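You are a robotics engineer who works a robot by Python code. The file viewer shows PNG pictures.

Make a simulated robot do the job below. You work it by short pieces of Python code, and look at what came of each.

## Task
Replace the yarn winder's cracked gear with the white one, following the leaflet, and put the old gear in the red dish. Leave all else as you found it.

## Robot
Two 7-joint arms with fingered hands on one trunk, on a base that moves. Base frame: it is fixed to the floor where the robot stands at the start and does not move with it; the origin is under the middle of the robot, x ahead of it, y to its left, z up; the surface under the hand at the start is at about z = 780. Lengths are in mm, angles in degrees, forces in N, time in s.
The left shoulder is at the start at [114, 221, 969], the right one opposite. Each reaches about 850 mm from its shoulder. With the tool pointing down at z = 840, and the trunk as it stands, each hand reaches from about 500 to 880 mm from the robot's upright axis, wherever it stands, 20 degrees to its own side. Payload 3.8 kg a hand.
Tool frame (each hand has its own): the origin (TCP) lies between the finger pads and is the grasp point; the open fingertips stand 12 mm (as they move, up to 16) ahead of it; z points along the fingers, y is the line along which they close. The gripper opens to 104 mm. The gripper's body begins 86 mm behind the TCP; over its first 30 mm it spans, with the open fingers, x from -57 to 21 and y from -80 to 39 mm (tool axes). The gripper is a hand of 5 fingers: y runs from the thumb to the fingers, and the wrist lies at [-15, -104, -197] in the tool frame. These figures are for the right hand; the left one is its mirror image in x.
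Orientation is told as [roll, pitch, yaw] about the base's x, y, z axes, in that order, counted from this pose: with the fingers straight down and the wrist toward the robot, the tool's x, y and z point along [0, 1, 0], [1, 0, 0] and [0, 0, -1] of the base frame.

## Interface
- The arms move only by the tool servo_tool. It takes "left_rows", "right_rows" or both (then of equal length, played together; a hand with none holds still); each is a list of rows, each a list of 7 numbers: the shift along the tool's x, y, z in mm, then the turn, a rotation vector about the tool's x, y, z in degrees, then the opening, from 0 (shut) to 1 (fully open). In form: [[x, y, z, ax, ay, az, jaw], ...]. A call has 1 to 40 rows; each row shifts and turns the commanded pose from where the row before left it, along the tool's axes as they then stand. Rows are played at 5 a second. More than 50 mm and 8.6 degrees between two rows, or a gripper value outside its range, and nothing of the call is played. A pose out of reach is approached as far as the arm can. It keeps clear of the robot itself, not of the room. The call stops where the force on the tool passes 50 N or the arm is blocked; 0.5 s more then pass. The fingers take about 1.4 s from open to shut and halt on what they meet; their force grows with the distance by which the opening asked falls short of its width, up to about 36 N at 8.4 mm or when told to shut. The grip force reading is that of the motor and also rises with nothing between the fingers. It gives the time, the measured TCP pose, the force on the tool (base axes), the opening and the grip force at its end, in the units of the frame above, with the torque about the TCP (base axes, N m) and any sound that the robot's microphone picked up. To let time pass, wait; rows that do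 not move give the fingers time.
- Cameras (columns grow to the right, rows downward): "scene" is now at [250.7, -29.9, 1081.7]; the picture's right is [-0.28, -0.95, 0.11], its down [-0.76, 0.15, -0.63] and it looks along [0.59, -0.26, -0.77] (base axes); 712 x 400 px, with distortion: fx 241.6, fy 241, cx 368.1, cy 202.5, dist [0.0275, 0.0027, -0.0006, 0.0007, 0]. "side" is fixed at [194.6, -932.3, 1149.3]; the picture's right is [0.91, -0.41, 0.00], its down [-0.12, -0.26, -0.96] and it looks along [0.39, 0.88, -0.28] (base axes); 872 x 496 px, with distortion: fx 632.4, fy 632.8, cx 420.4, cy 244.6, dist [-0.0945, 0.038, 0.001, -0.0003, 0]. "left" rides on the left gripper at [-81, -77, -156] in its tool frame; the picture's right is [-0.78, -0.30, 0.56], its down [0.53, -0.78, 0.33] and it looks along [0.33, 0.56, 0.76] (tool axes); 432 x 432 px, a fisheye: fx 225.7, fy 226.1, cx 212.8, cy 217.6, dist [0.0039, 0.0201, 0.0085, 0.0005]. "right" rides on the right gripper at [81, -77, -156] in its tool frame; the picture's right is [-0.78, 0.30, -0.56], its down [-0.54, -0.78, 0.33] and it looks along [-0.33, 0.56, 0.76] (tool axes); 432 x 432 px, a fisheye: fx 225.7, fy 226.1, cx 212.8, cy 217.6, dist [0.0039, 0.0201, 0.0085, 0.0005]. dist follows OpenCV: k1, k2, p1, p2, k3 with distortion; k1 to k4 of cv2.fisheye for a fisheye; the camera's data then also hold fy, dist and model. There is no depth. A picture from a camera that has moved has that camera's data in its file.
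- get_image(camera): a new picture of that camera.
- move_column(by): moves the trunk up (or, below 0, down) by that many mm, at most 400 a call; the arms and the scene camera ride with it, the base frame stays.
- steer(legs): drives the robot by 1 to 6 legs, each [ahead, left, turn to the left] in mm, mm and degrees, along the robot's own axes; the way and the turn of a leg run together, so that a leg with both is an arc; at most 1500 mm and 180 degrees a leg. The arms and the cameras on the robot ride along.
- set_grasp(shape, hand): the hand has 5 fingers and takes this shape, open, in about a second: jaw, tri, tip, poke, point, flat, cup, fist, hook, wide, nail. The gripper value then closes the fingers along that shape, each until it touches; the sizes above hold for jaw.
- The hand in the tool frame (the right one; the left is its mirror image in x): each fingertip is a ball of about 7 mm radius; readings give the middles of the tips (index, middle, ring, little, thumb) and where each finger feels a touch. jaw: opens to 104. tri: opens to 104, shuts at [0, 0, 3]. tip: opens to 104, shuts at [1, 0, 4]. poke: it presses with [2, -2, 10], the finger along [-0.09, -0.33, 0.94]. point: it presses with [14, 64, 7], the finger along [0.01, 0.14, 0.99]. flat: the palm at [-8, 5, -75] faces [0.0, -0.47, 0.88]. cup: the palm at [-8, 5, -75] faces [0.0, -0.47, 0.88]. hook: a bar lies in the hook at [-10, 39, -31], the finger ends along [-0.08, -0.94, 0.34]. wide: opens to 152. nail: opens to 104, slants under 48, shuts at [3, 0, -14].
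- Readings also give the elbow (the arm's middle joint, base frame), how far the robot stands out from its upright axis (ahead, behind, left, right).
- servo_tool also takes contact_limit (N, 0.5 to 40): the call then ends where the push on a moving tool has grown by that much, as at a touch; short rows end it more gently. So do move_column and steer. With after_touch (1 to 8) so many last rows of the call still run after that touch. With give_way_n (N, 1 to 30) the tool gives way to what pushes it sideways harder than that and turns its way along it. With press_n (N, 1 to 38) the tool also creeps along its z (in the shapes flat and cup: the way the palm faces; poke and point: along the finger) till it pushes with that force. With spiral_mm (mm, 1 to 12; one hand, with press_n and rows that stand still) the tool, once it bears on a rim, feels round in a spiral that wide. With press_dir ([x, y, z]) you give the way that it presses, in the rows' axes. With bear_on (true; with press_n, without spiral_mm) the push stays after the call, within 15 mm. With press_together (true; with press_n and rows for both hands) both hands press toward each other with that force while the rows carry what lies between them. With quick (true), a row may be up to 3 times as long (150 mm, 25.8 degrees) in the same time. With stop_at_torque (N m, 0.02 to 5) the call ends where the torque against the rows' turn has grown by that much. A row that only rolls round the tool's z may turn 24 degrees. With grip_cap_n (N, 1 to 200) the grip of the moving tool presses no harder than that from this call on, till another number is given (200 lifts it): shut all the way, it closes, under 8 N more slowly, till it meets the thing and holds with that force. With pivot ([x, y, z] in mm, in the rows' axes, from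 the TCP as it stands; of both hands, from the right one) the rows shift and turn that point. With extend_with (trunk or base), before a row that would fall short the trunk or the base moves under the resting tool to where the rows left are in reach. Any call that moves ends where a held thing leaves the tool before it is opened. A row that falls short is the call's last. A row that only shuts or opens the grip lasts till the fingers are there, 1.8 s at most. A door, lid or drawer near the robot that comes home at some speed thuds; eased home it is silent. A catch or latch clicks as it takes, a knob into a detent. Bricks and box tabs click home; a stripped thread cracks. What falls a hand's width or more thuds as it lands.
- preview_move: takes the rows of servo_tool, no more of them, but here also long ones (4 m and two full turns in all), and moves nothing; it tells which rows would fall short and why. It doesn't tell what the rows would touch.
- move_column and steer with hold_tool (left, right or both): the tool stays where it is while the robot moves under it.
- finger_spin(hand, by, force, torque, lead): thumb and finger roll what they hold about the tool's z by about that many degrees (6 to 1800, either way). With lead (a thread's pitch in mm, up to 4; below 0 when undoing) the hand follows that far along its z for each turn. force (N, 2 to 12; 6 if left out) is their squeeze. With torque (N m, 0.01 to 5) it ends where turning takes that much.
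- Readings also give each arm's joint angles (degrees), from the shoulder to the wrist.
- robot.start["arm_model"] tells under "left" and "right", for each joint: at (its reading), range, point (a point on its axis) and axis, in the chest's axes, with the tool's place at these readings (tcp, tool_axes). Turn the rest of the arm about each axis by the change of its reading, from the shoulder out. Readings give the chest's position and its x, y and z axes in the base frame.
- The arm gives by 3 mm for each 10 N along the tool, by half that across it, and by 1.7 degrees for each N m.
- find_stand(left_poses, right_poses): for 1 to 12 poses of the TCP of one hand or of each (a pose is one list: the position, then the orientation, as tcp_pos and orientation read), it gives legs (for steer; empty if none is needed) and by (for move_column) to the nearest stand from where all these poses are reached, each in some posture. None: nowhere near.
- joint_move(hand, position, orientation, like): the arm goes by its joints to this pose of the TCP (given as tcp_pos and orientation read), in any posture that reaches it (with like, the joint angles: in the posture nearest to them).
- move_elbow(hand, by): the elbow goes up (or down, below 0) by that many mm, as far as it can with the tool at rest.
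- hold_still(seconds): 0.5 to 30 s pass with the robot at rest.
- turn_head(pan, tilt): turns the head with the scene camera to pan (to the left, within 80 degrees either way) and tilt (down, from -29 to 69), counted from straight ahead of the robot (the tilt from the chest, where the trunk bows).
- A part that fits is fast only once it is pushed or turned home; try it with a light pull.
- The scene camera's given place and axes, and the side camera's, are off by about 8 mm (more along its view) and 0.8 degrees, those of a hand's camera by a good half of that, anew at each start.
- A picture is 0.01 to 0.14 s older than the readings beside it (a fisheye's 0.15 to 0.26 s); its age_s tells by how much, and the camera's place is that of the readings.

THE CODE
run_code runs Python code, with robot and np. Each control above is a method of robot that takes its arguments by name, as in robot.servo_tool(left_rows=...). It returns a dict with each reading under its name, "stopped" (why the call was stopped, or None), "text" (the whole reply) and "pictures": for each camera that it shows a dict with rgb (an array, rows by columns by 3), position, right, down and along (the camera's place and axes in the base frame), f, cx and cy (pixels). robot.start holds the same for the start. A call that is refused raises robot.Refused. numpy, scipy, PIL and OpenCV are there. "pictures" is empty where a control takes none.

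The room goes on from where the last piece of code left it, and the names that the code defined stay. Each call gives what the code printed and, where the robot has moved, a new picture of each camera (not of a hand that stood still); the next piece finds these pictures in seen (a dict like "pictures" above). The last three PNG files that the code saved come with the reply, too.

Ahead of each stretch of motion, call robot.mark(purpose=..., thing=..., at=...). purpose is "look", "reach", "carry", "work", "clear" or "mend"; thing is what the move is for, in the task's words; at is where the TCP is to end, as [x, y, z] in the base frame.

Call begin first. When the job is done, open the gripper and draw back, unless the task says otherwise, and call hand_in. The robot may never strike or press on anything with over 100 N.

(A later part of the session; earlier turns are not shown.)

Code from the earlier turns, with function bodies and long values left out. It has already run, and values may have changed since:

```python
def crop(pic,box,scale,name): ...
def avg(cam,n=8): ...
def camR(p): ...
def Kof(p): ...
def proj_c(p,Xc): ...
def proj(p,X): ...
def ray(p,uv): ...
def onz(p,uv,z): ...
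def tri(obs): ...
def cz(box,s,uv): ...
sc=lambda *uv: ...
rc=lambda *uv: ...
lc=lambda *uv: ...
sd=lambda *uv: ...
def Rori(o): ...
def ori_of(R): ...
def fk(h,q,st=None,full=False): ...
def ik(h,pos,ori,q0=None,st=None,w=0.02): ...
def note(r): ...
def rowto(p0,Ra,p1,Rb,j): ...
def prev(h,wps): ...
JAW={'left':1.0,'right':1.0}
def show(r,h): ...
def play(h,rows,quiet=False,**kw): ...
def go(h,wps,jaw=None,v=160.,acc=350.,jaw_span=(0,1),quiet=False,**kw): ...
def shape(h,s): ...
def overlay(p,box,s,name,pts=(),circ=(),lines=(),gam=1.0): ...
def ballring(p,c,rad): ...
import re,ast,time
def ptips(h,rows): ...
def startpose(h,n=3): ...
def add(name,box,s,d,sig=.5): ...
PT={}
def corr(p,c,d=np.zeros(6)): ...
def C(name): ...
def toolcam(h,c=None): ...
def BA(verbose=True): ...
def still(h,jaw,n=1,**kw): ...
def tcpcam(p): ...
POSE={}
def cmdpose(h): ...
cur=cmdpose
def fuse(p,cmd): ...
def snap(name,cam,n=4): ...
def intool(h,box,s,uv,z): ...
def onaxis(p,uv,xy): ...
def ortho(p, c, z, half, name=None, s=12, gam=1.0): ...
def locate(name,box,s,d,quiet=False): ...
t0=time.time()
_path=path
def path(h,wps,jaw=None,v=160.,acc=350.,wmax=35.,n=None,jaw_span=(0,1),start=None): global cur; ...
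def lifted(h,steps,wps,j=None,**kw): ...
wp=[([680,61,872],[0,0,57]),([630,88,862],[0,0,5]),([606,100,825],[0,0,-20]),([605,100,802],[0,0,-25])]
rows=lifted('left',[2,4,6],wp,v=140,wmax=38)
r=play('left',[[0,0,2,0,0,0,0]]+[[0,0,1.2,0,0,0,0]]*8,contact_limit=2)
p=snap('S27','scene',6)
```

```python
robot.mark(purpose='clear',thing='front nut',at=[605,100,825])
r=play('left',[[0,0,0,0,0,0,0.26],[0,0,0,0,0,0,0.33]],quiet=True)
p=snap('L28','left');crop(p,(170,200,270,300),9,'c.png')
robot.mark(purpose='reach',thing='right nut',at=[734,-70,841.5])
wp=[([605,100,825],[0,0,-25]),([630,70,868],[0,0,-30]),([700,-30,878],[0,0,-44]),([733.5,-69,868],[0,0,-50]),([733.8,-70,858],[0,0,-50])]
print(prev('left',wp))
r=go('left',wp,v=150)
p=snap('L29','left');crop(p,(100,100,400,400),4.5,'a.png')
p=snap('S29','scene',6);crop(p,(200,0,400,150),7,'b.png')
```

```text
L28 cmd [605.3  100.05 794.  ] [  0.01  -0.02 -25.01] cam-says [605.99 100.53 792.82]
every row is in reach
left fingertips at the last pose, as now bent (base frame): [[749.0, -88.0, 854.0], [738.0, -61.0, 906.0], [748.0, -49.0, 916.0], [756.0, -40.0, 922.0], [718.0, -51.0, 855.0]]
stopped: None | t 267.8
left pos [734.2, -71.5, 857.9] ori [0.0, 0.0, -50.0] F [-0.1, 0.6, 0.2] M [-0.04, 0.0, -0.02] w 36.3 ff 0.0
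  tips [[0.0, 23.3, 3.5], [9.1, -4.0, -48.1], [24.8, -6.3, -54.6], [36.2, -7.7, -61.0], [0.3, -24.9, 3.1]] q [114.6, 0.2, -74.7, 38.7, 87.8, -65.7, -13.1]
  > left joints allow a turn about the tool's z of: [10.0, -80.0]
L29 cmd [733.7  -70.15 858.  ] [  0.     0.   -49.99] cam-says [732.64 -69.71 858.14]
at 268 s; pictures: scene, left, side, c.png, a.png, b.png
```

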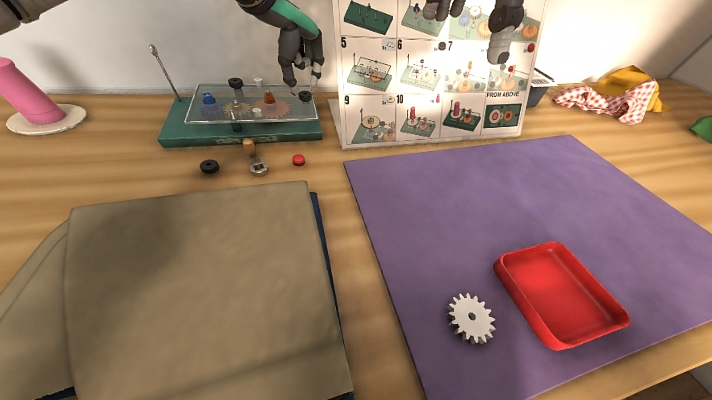

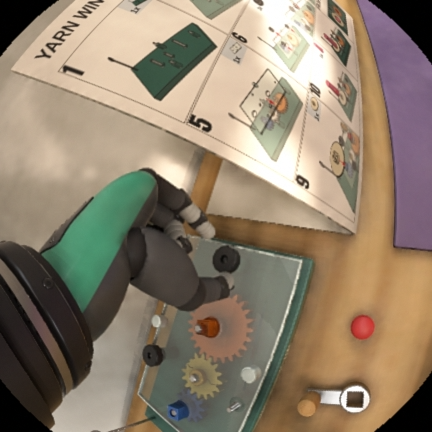

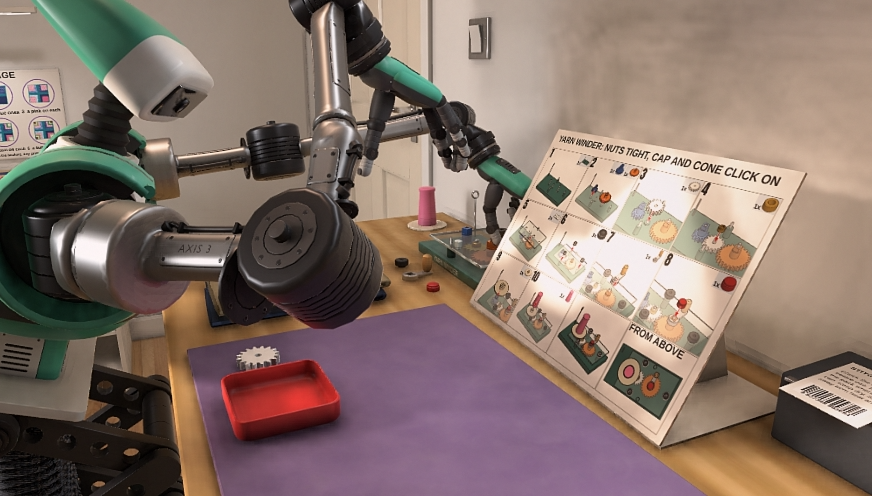

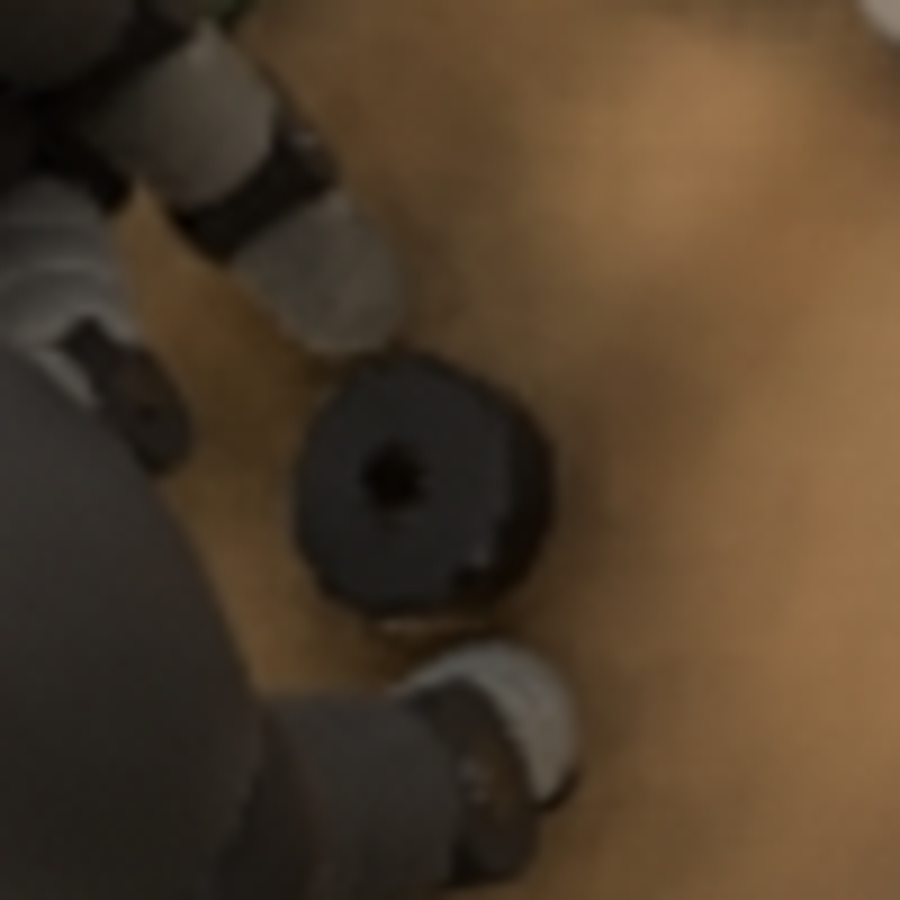

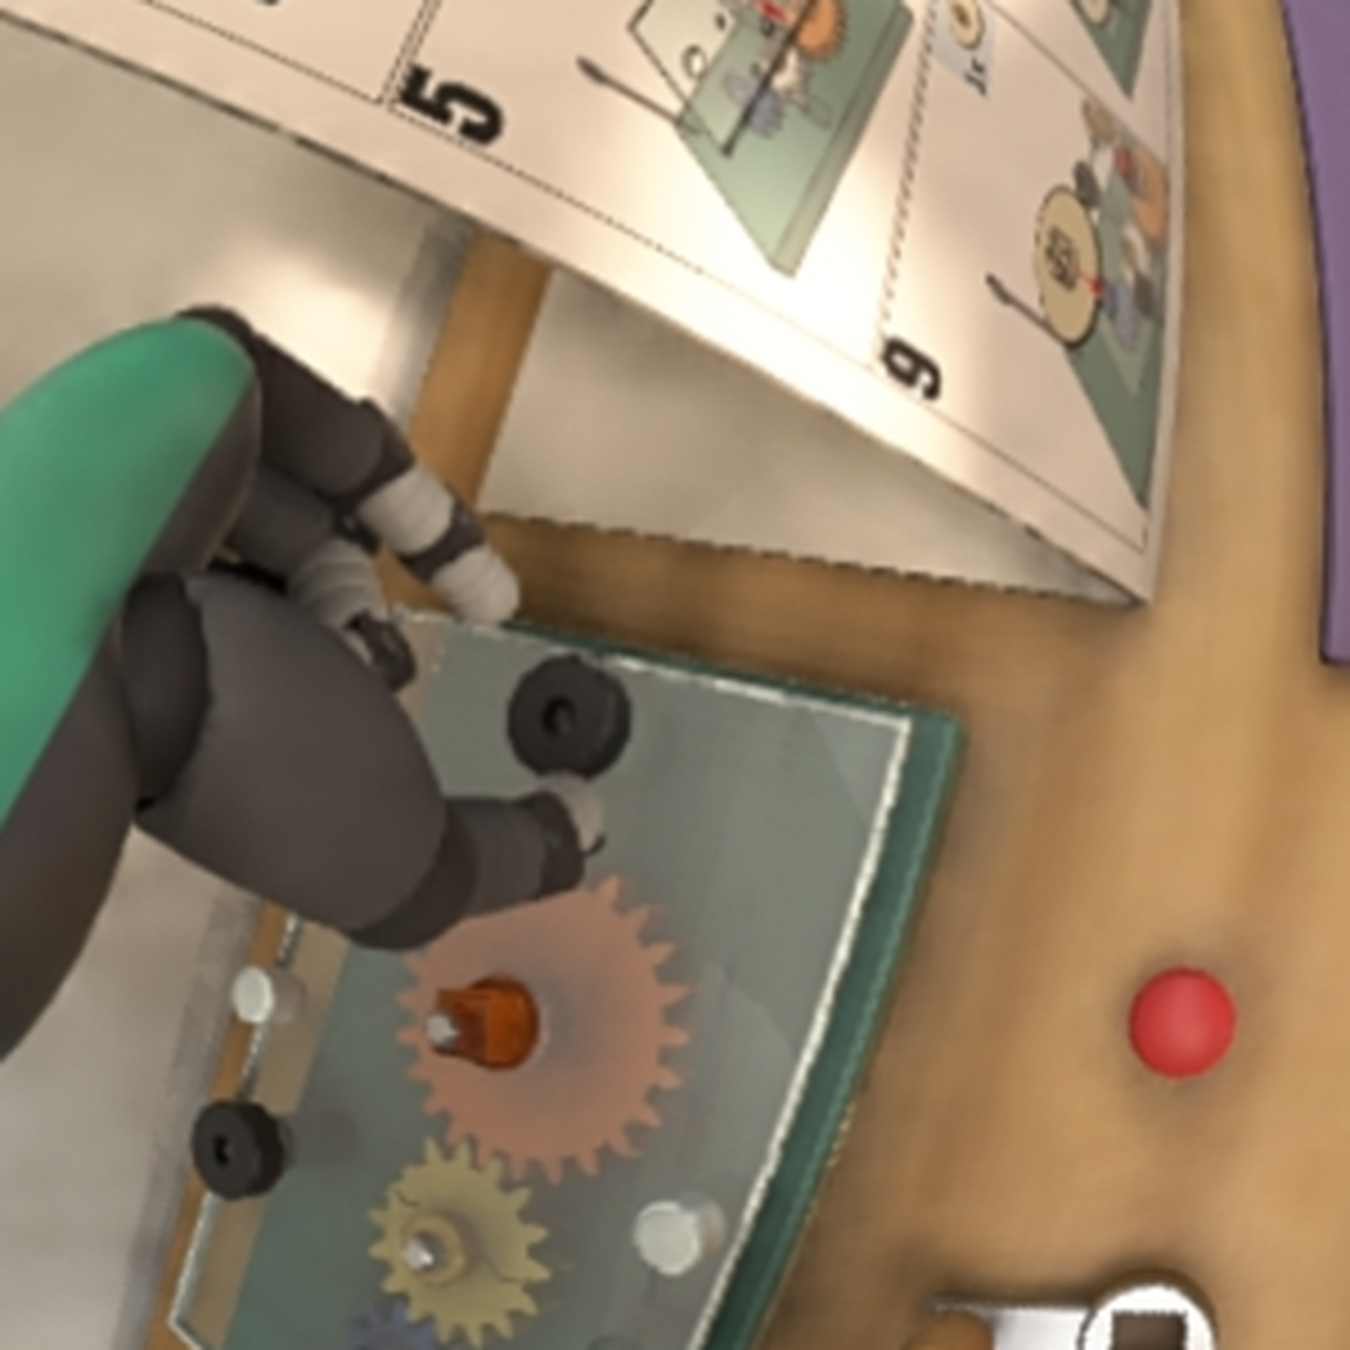

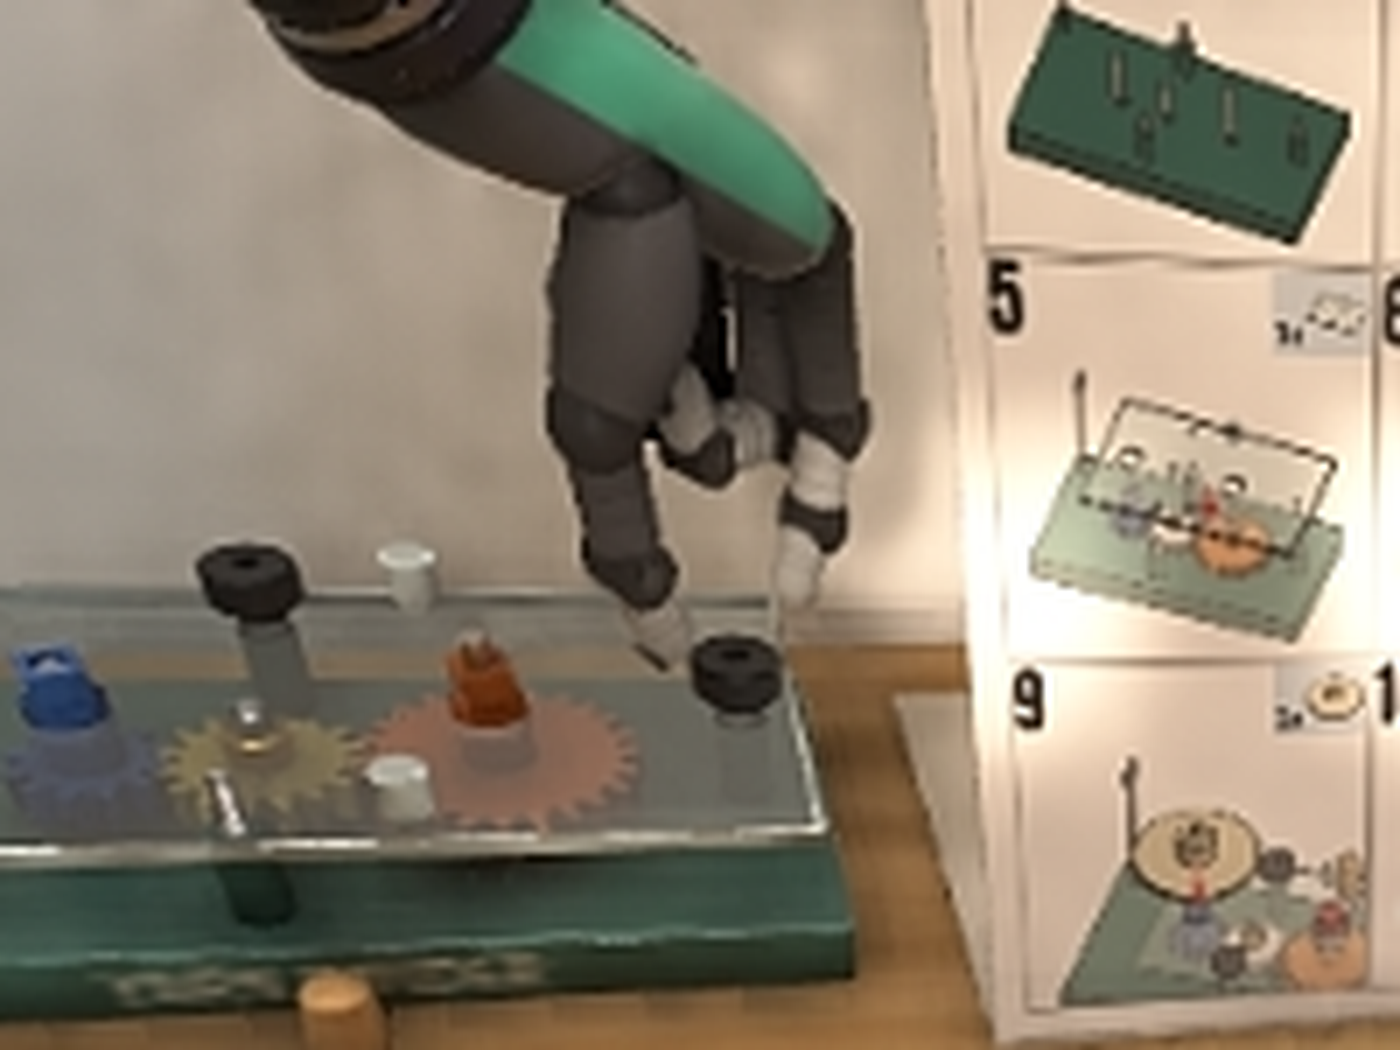

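```python
print(intool('left',(100,100),4.5,(560,714),16.7))
r=go('left',[([733.9,-69.9,841.3],[0,0,-50])],v=50,quiet=True)
robot.mark(purpose='work',thing='right nut',at=[734,-70,842])
r=still('left',0.0,n=3,grip_cap_n=25)
p=snap('L30','left');crop(p,(170,200,270,300),9,'a.png')
r=play('left',[[0,0,0,0,0,-3,0]]*3)
```

```text
[-0.69 -0.83 16.7 ]
stopped: None | t 270.6
left pos [733.4, -70.8, 841.7] ori [0.0, 0.1, -49.9] F [1.4, 0.8, -0.2] M [0.0, -0.02, 0.01] w 20.4 ff 25.3
  tips [[-1.7, 16.1, 3.8], [7.5, -3.4, -55.5], [24.6, -7.1, -63.0], [35.3, -7.4, -68.1], [-0.1, -17.8, 2.0]] q [112.8, 0.9, -74.9, 40.0, 86.9, -64.3, -12.6]
  > left_mean force: [0.15, 0.03, 0.02]
  > left_touch: [[-1.2, 12.6, 3.1], -, -, -, [0.1, -12.9, 2.5]]
  > right_mean force: [0.11, 0.08, -0.1]
  > left joints allow a turn about the tool's z of: [10.0, -80.0]
L30 cmd [734.1  -69.95 841.  ] [ -0.02   0.   -50.  ] cam-says [734.06 -70.29 840.25]
stopped: None | t 271.5
left pos [734.3, -71.8, 841.8] ori [0.0, 0.0, -41.1] F [0.6, -1.1, 0.6] M [0.01, -0.01, 0.03] w 19.5 ff 25.1
  tips [[-0.3, 14.9, 2.5], [8.1, -2.6, -57.7], [24.4, -4.0, -65.1], [37.5, -6.4, -71.1], [1.7, -18.6, 2.4]] q [114.5, 3.1, -80.2, 46.0, 84.1, -62.1, 1.9]
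  > left_touch: [[-1.3, 12.1, 2.2], -, -, -, [2.4, -13.0, 1.6]]
  > left joints allow a turn about the tool's z of: [20.0, -70.0]
at 272 s; pictures: scene, left, side, a.png
```

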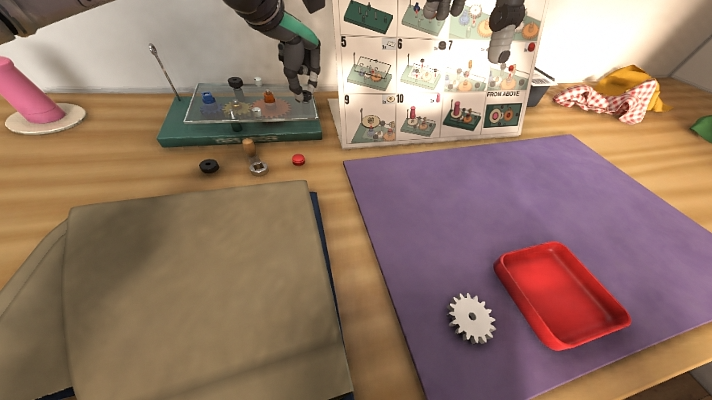

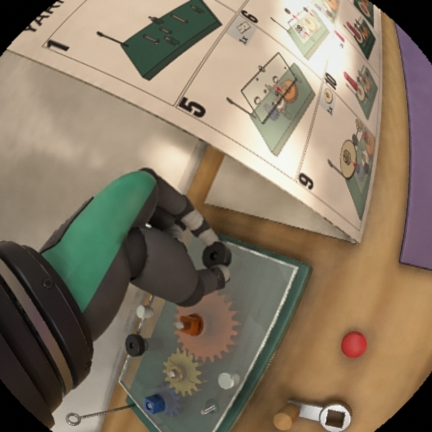

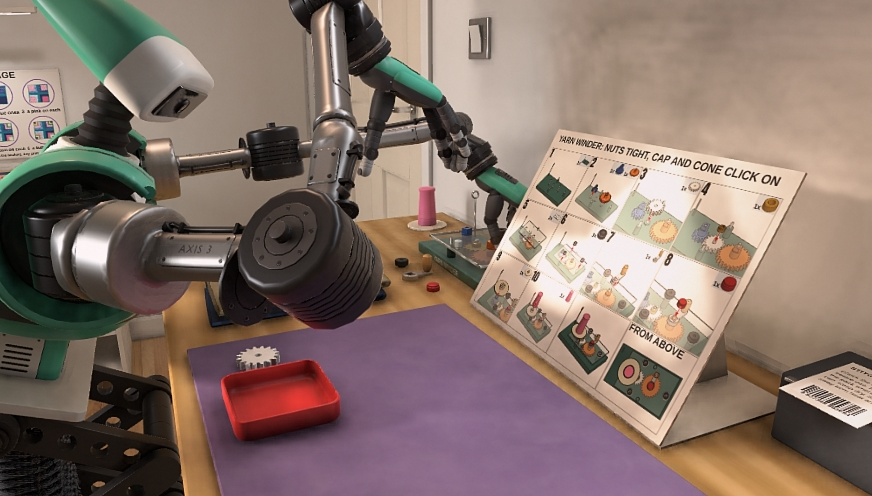

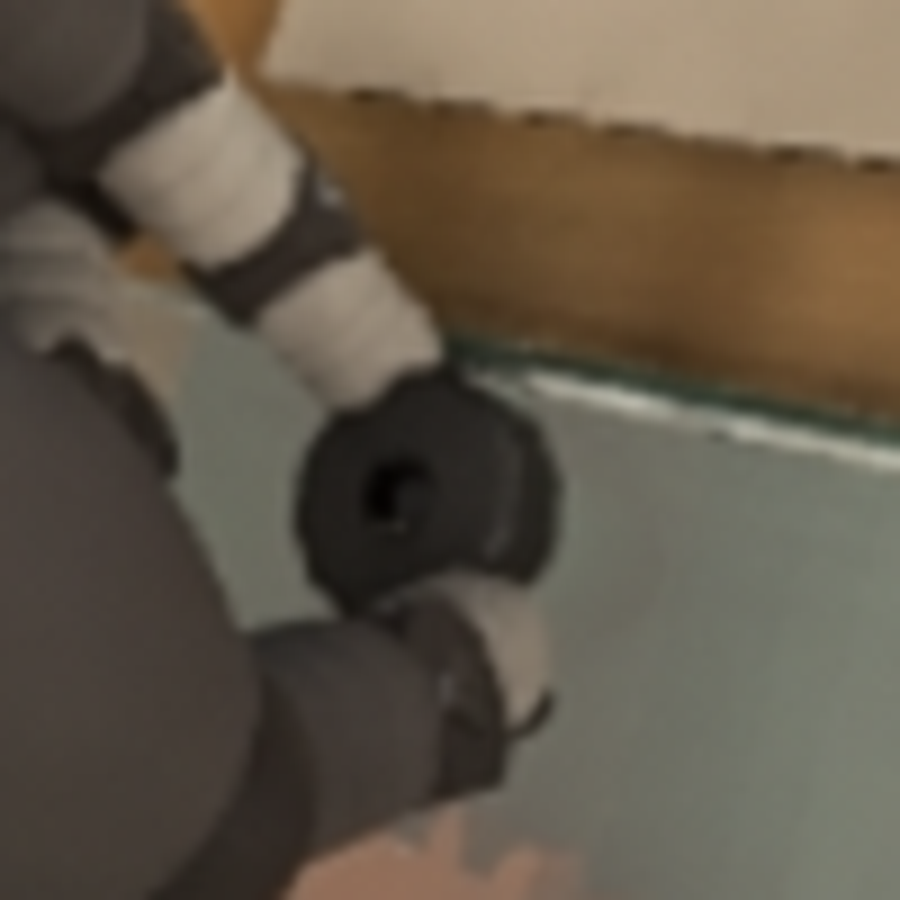

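```python
r=play('left',[[0,0,0,0,0,-6,0]]*3)
r=play('left',[[0,0,0,0,0,-6.5,0]]*3)
p=snap('L31','left');crop(p,(170,200,270,300),9,'a.png')
p=snap('D31','side',3);crop(p,(400,90,620,290),6,'b.png')
```

```text
stopped: None | t 272.6
left pos [734.8, -71.4, 841.8] ori [-0.1, 0.0, -22.8] F [0.6, -2.1, 0.4] M [0.01, 0.01, -0.02] w 19.5 ff 25.3
  tips [[-0.3, 14.9, 2.5], [8.1, -2.6, -57.7], [24.4, -4.0, -65.1], [37.5, -6.4, -71.1], [1.2, -18.0, 2.0]] q [116.6, 3.4, -85.1, 51.7, 73.9, -63.9, 28.7]
  > left_touch: [[-1.5, 12.3, 2.9], -, -, -, [2.2, -12.8, 1.7]]
  > left joints allow a turn about the tool's z of: [40.0, -50.0]
stopped: None | t 273.5
left pos [734.4, -69.7, 842.2] ori [0.1, -0.2, -3.5] F [1.9, -1.2, 1.4] M [0.0, -0.03, -0.01] w 19.2 ff 24.6
  tips [[-1.3, 16.2, 3.8], [8.6, -2.1, -58.7], [24.4, -4.0, -65.1], [36.9, -4.7, -70.3], [1.0, -17.2, 1.9]] q [119.3, -0.5, -90.5, 50.7, 67.7, -69.9, 51.9]
  > left_touch: [[-1.4, 11.9, 4.1], -, -, -, [1.0, -12.3, 2.4]]
  > left joints allow a turn about the tool's z of: [60.0, -30.0]
L31 cmd [734.2 -70.  841. ] [-0.    0.02 -3.48] cam-says [733.59 -70.74 841.59]
at 273 s; pictures: scene, left, side, a.png, b.png
```

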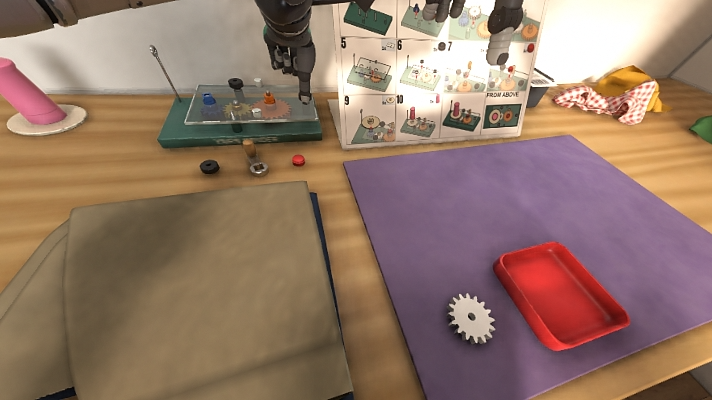

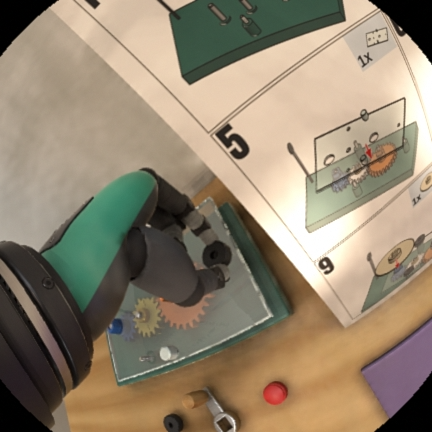

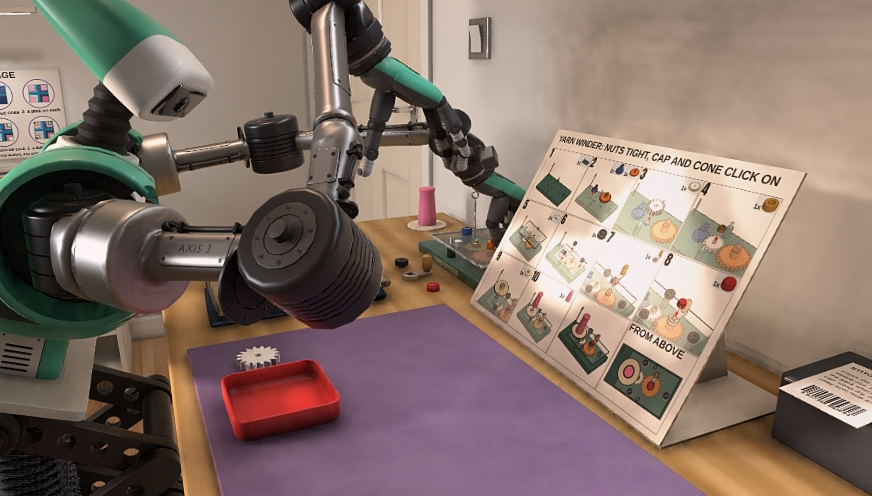

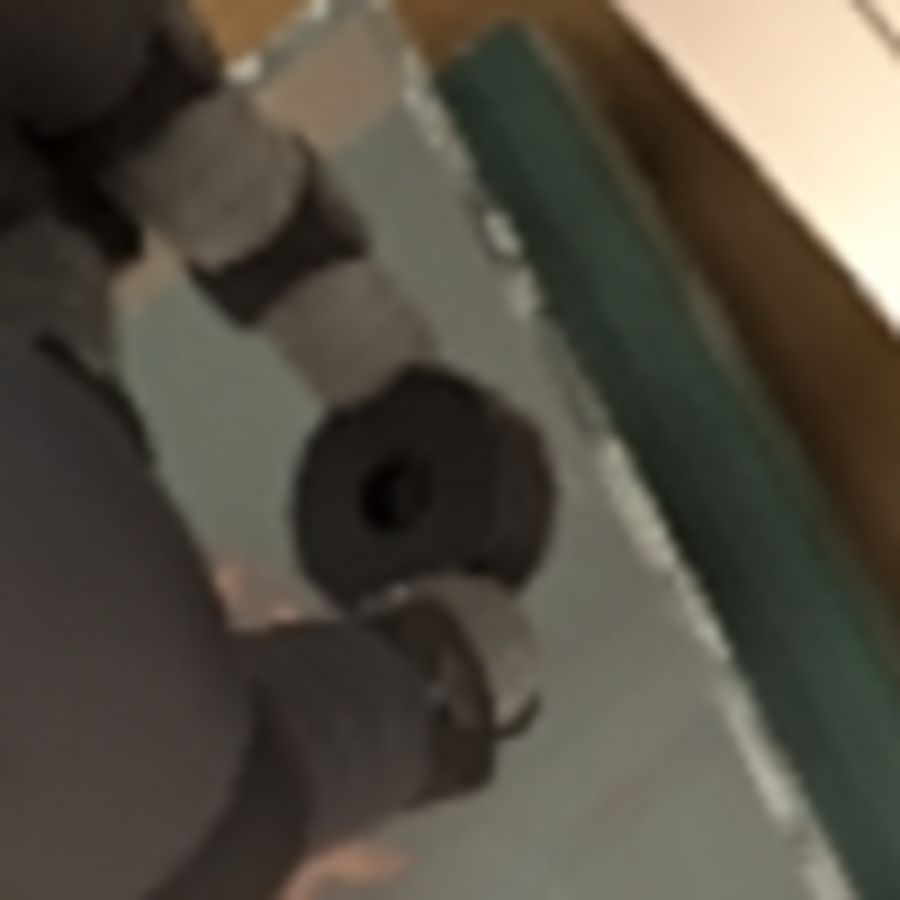

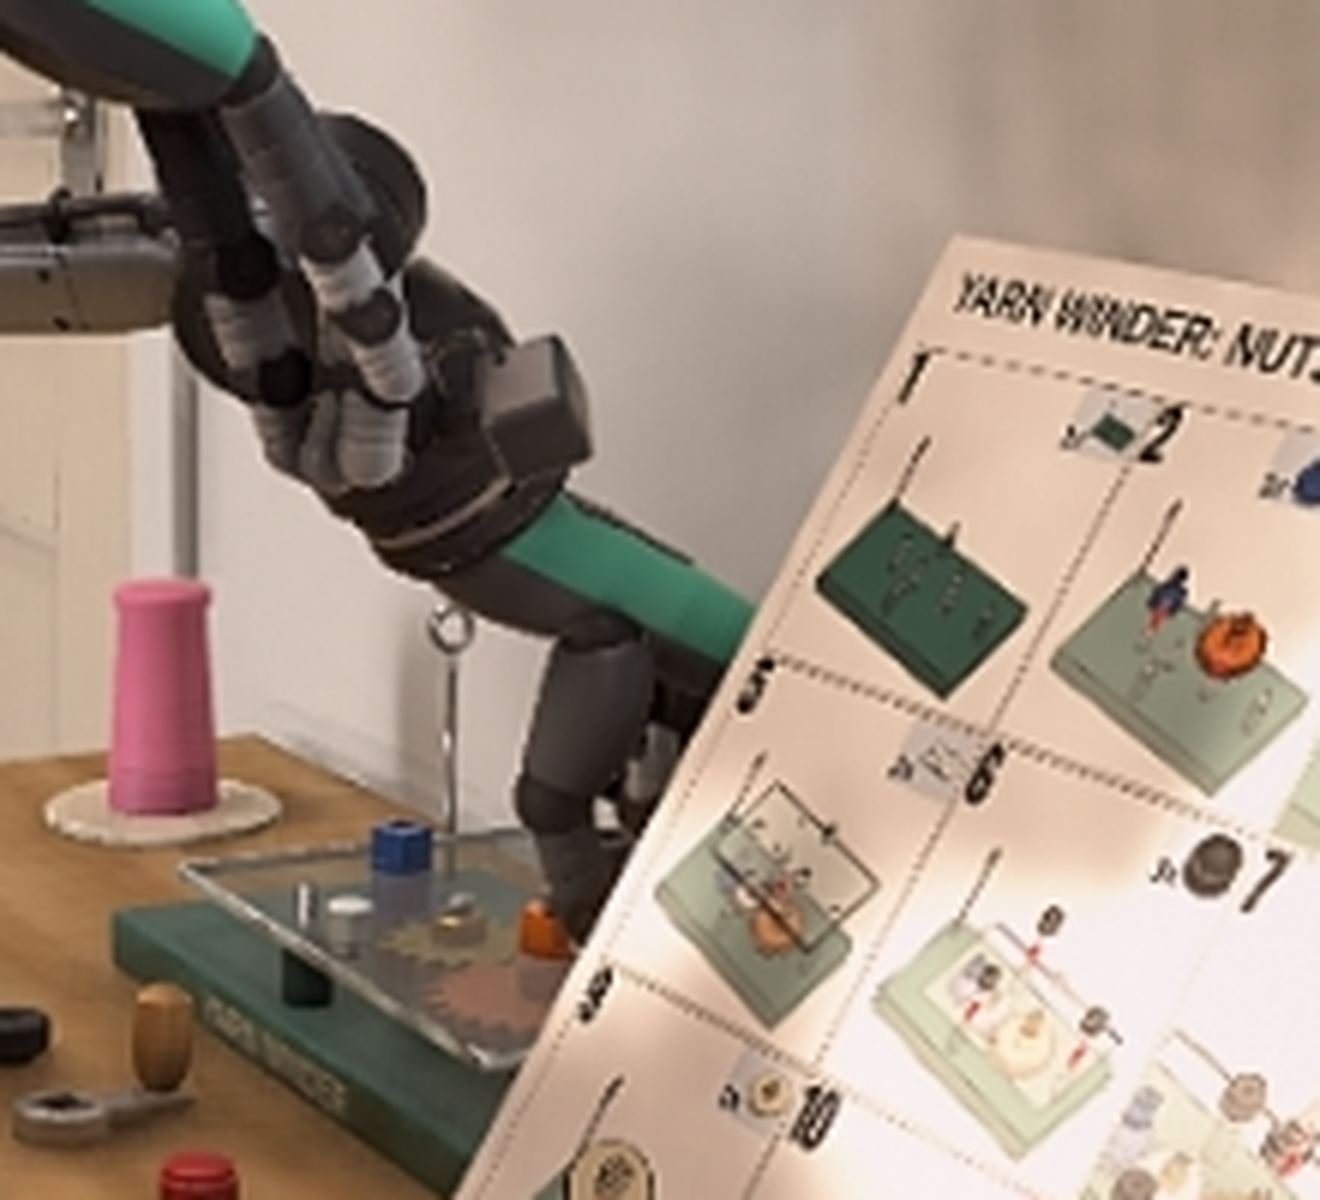

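```python
r=play('left',[[0,0,0,0,0,0,0.3]]+[[0,0,0,0,0,17,0.3]]*3,quiet=True)
t0=time.time()
r=robot.finger_spin(hand='left',by=-720,force=6);note(r);show(r,'left');print('wall',time.time()-t0)
JAW['left']=r['left_gripper_width']/104
p=snap('L32','left');crop(p,(150,170,330,430),5,'a.png')
p=snap('S32','scene',8);crop(p,(190,70,330,130),10,'b.png')
```

```text
stopped: None | t 301.9
left pos [733.3, -69.7, 840.8] ori [-0.1, -0.2, -54.3] F [-0.3, -0.5, 0.1] M [0.06, 0.01, -0.01] w 31.5 ff 0.0
  tips [[-0.4, 22.5, 4.4], [8.7, -3.7, -45.2], [25.4, -5.4, -54.0], [35.9, -7.0, -59.3], [-0.3, -22.6, 3.0]] q [112.6, -0.5, -73.3, 36.2, 89.3, -65.5, -20.3]
  > left_mean force: [0.31, 0.05, 0.04]
  > right_mean force: [0.25, 0.1, -0.05]
  > fingers rolled: -540.0
  > strokes: 12
wall 40.55774641036987
L32 cmd [734.05 -70.   841.  ] [  0.    0.  -54.5] cam-says [734.28 -69.29 840.32]
at 302 s; pictures: scene, left, side, a.png, b.png
```

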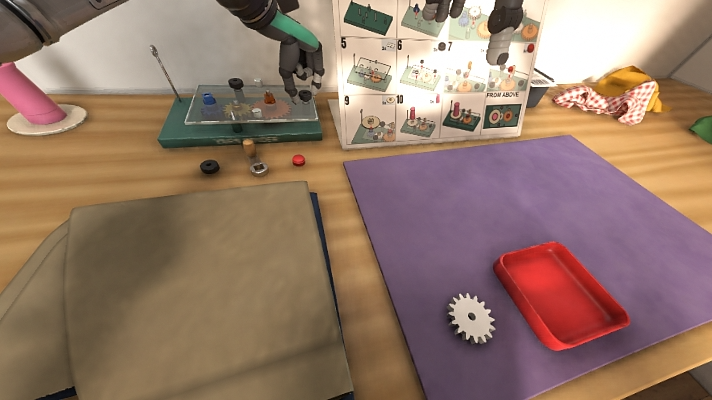

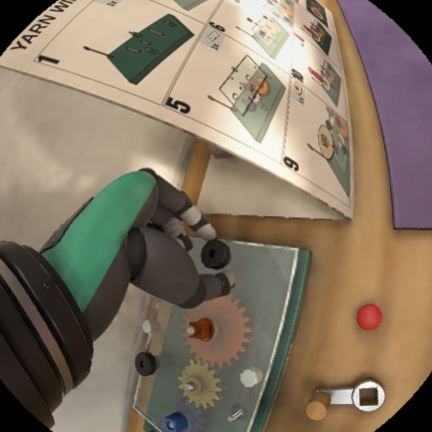

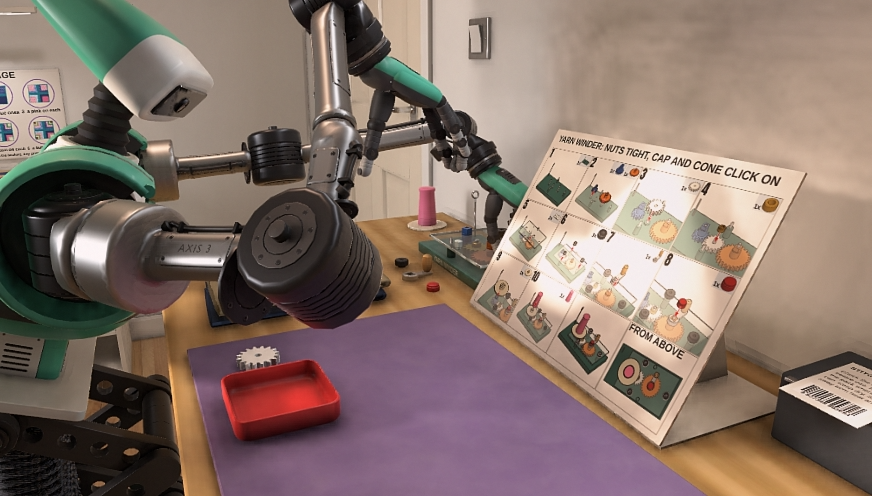

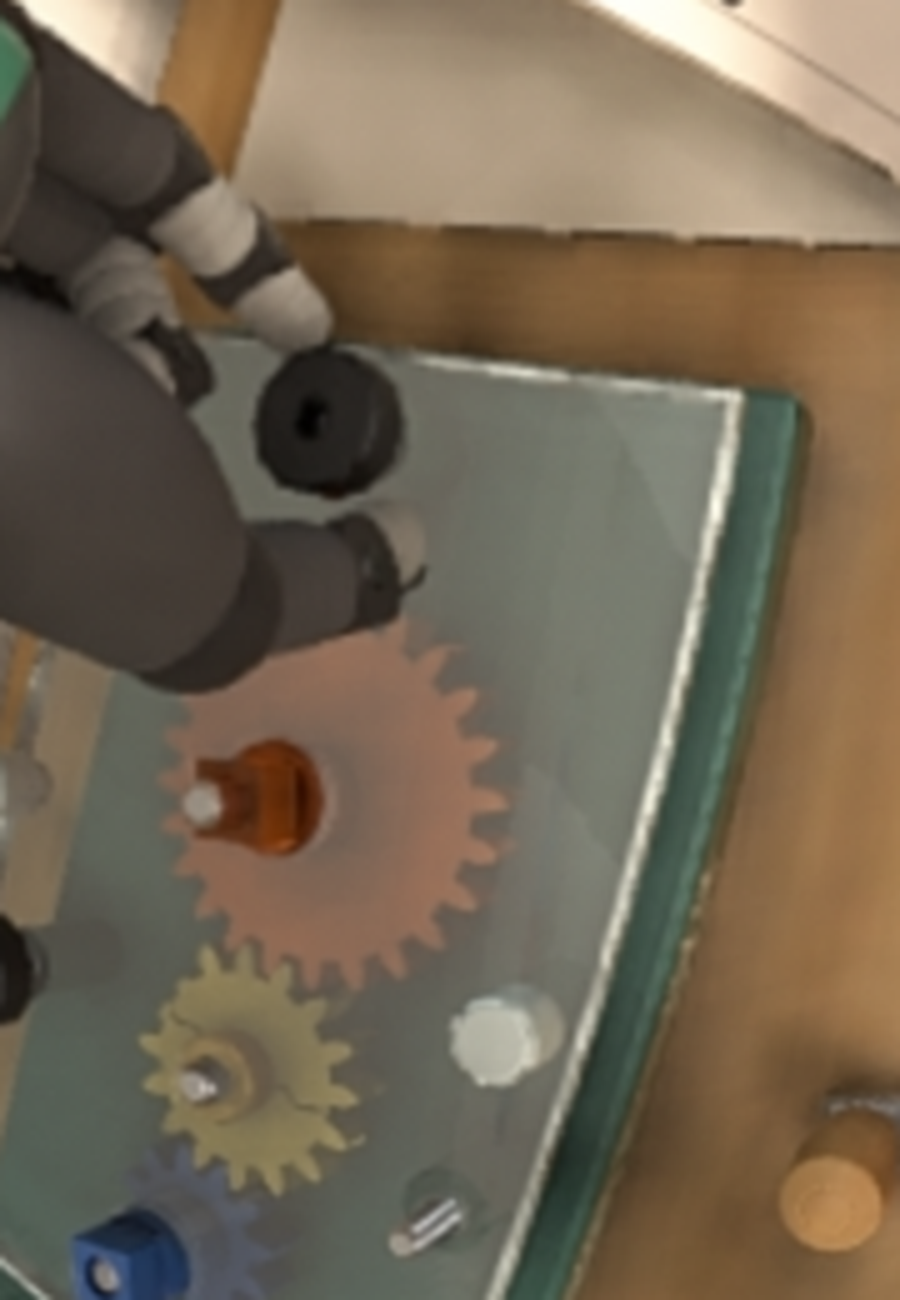

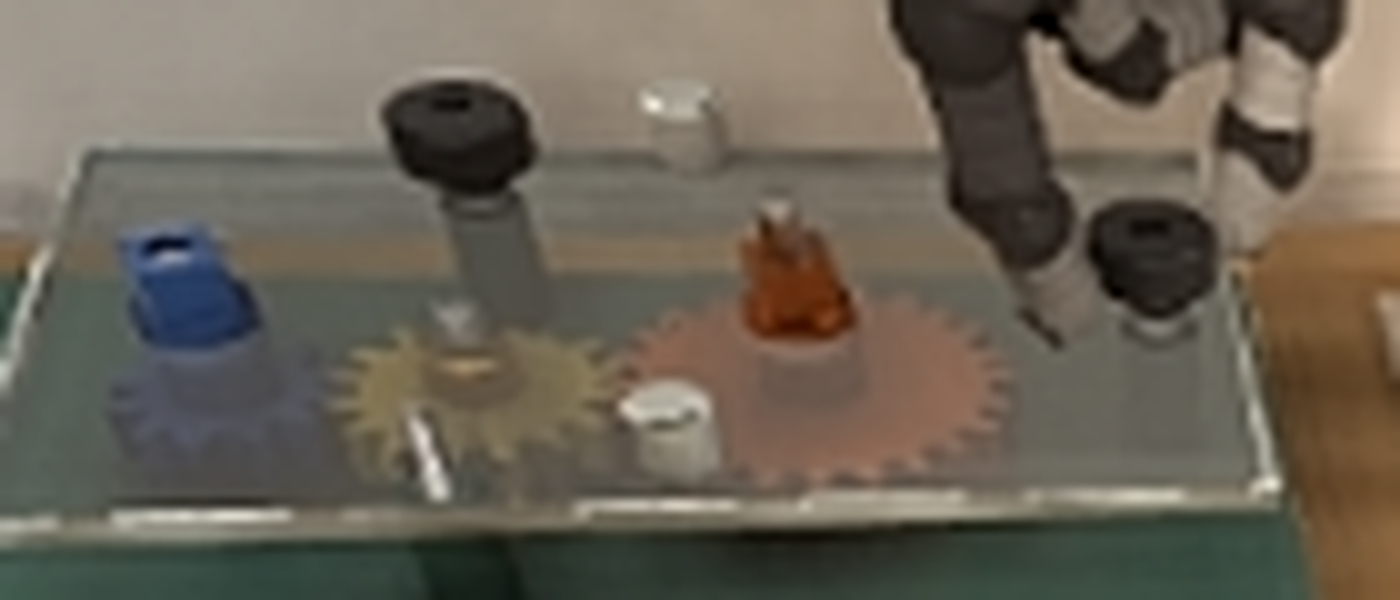

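```python
locate('L32',(150,170),5,dict(pinO=(201,802),pinI=(197,1083),pinBlue=(103,1276),knobF=(494,1042),covFR=(738,396)))
X=onaxis(C('L32'),cz((150,170),5,(311,420)),PT['nutR'][:2]);print('nut top',X)
print('stud F top',onaxis(C('L32'),cz((150,170),5,(402,1243)),PT['nutF'][:2]))
r=go('left',[([734,-70,843],[0,0,-54.5])],quiet=True)
r=robot.finger_spin(hand='left',by=-450,force=6);note(r);show(r,'left')
JAW['left']=r['left_gripper_width']/104
p=snap('L33','left');crop(p,(150,170,330,430),5,'a.png')
```

```text
L32 shift [ 0.48  0.24 -0.13  0.01 -0.01  0.01] res px [ 0.6  0.3 -0.1  0.1 -0.1 -0.  -0.4 -0.1 -0.2 -0.2]
  true TCP [734.42 -69.45 840.65] [ -0.04  -0.11 -54.42]  minus cmd [ 0.37  0.55 -0.35]
nut top [734.08 -69.36 842.81]
stud F top [685.82  58.24 837.99]
stopped: None | t 327.0
left pos [734.2, -69.7, 843.0] ori [-0.1, -0.2, -54.3] F [0.3, -0.3, 0.5] M [-0.03, -0.02, 0.01] w 29.2 ff 0.1
  tips [[-4.9, 21.0, 4.1], [7.6, -2.6, -51.5], [24.8, -6.4, -58.0], [36.1, -7.0, -64.3], [5.1, -23.1, 2.9]] q [112.7, -0.7, -73.2, 36.0, 89.3, -65.6, -20.3]
  > left_mean force: [0.46, -0.74, 0.23]
  > right_mean force: [0.06, -0.09, 0.03]
  > fingers rolled: -449.0
  > strokes: 11
L33 cmd [734. -70. 843.] [  0.    0.  -54.5] cam-says [734.32 -68.81 843.  ]
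at 327 s; pictures: scene, side, a.png
```

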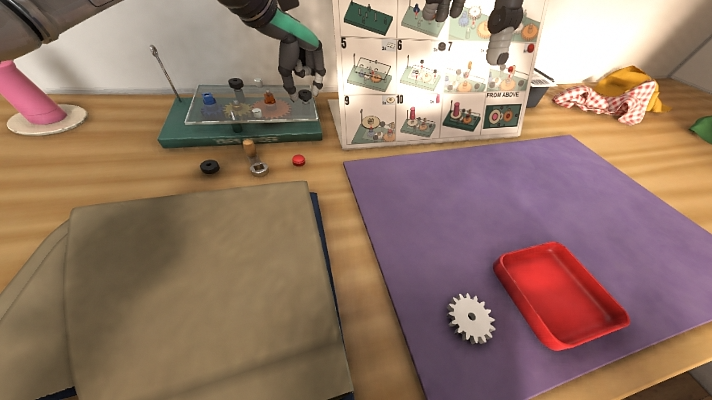

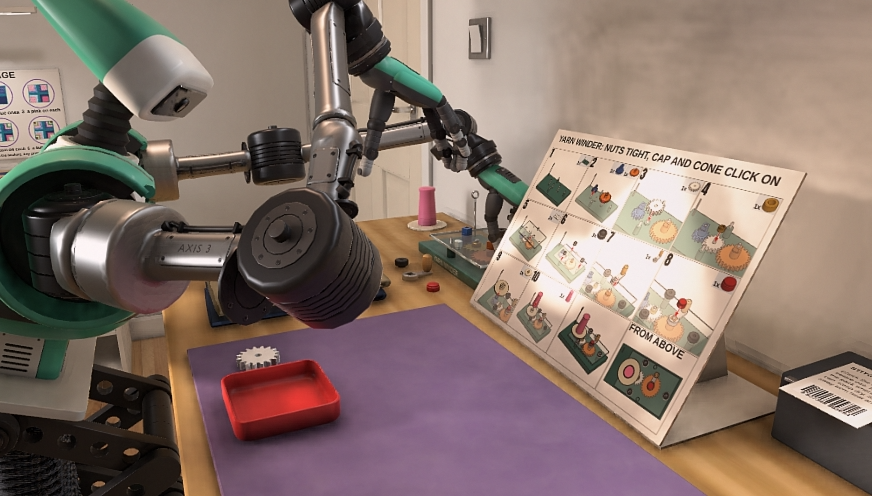

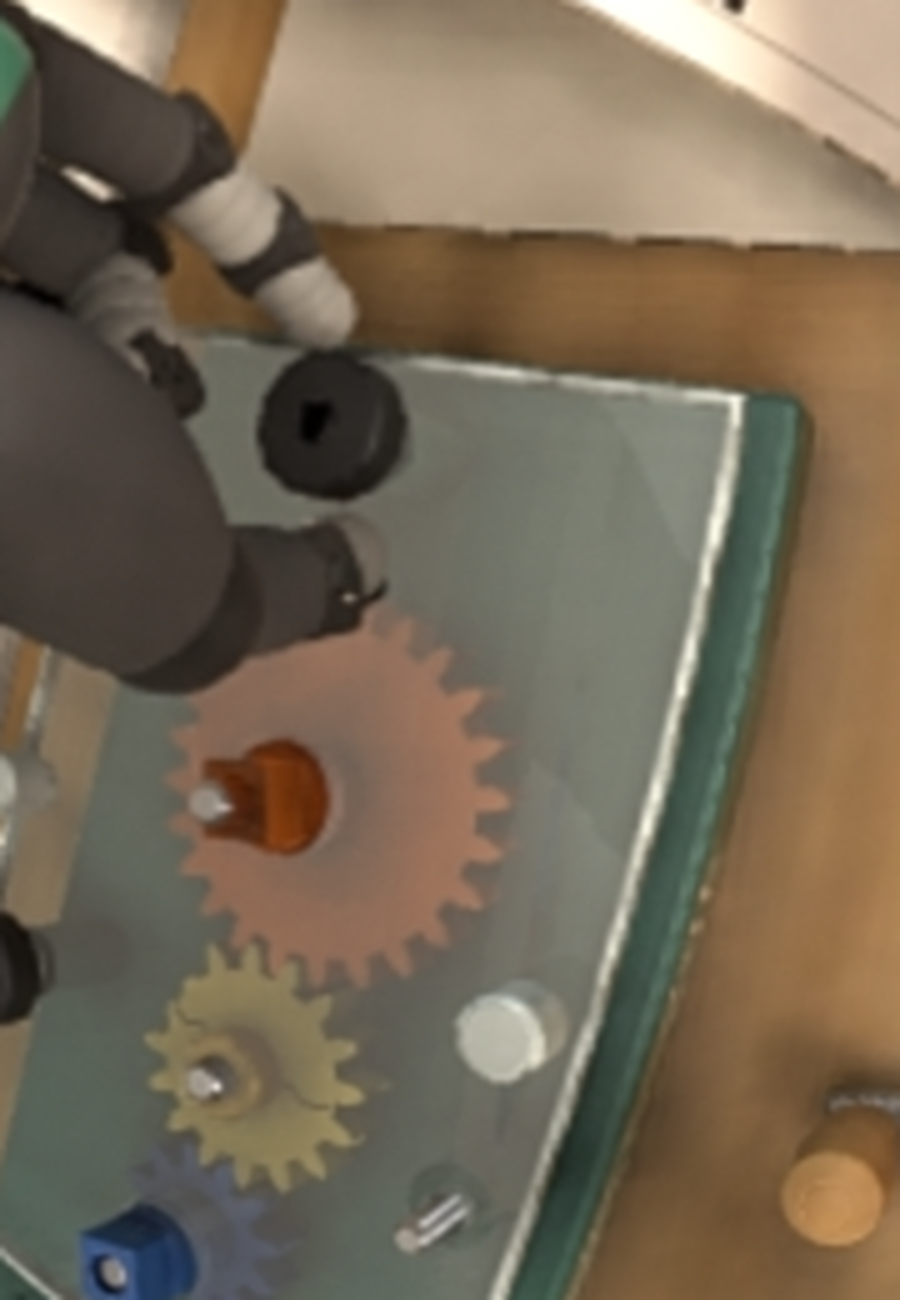

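```python
locate('L33',(150,170),5,dict(pinO=(209,801),pinI=(204,1079),pinBlue=(110,1272),knobF=(500,1038),covFR=(739,399)))
X=onaxis(C('L33'),cz((150,170),5,(316,421)),PT['nutR'][:2]);print('nut top',X)
r=robot.finger_spin(hand='left',by=-360,force=6,lead=-0.8);note(r);show(r,'left')
JAW['left']=r['left_gripper_width']/104
p=snap('L34','left');crop(p,(150,170,330,430),5,'a.png')
p=snap('S34','scene',8);crop(p,(190,70,330,130),10,'b.png')
```

```text
L33 shift [ 0.14  0.15 -0.17  0.    0.01  0.01] res px [ 0.6  0.3 -0.1  0.3  0.1 -0.1 -0.5 -0.2  0.  -0.2]
  true TCP [734.24 -69.45 842.81] [ -0.07  -0.06 -54.42]  minus cmd [ 0.24  0.55 -0.19]
nut top [734.05 -69.53 843.3 ]
stopped: it has come off its thread and is still held | t 340.9
left pos [735.0, -70.3, 848.3] ori [-0.4, -0.2, 5.6] F [0.1, -0.2, 1.2] M [-0.02, -0.01, 0.0] w 23.6 ff 5.4
  tips [[0.4, 17.5, 3.9], [8.0, -2.3, -58.6], [25.2, -4.8, -64.2], [37.3, -4.9, -71.6], [0.5, -19.0, 1.3]] q [117.7, -3.9, -85.3, 47.1, 60.4, -76.7, 58.8]
  > left_touch: [[0.5, 12.3, 3.7], -, -, -, [-0.6, -13.6, 3.0]]
  > fingers rolled: -110.0
  > strokes: 2
  > stopped: it has come off its thread and is still held
L34 cmd [734.2  -69.95 848.15] [-0.42 -0.24  5.71] cam-says [733.36 -69.87 848.71]
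at 341 s; pictures: scene, left, side, a.png, b.png
```

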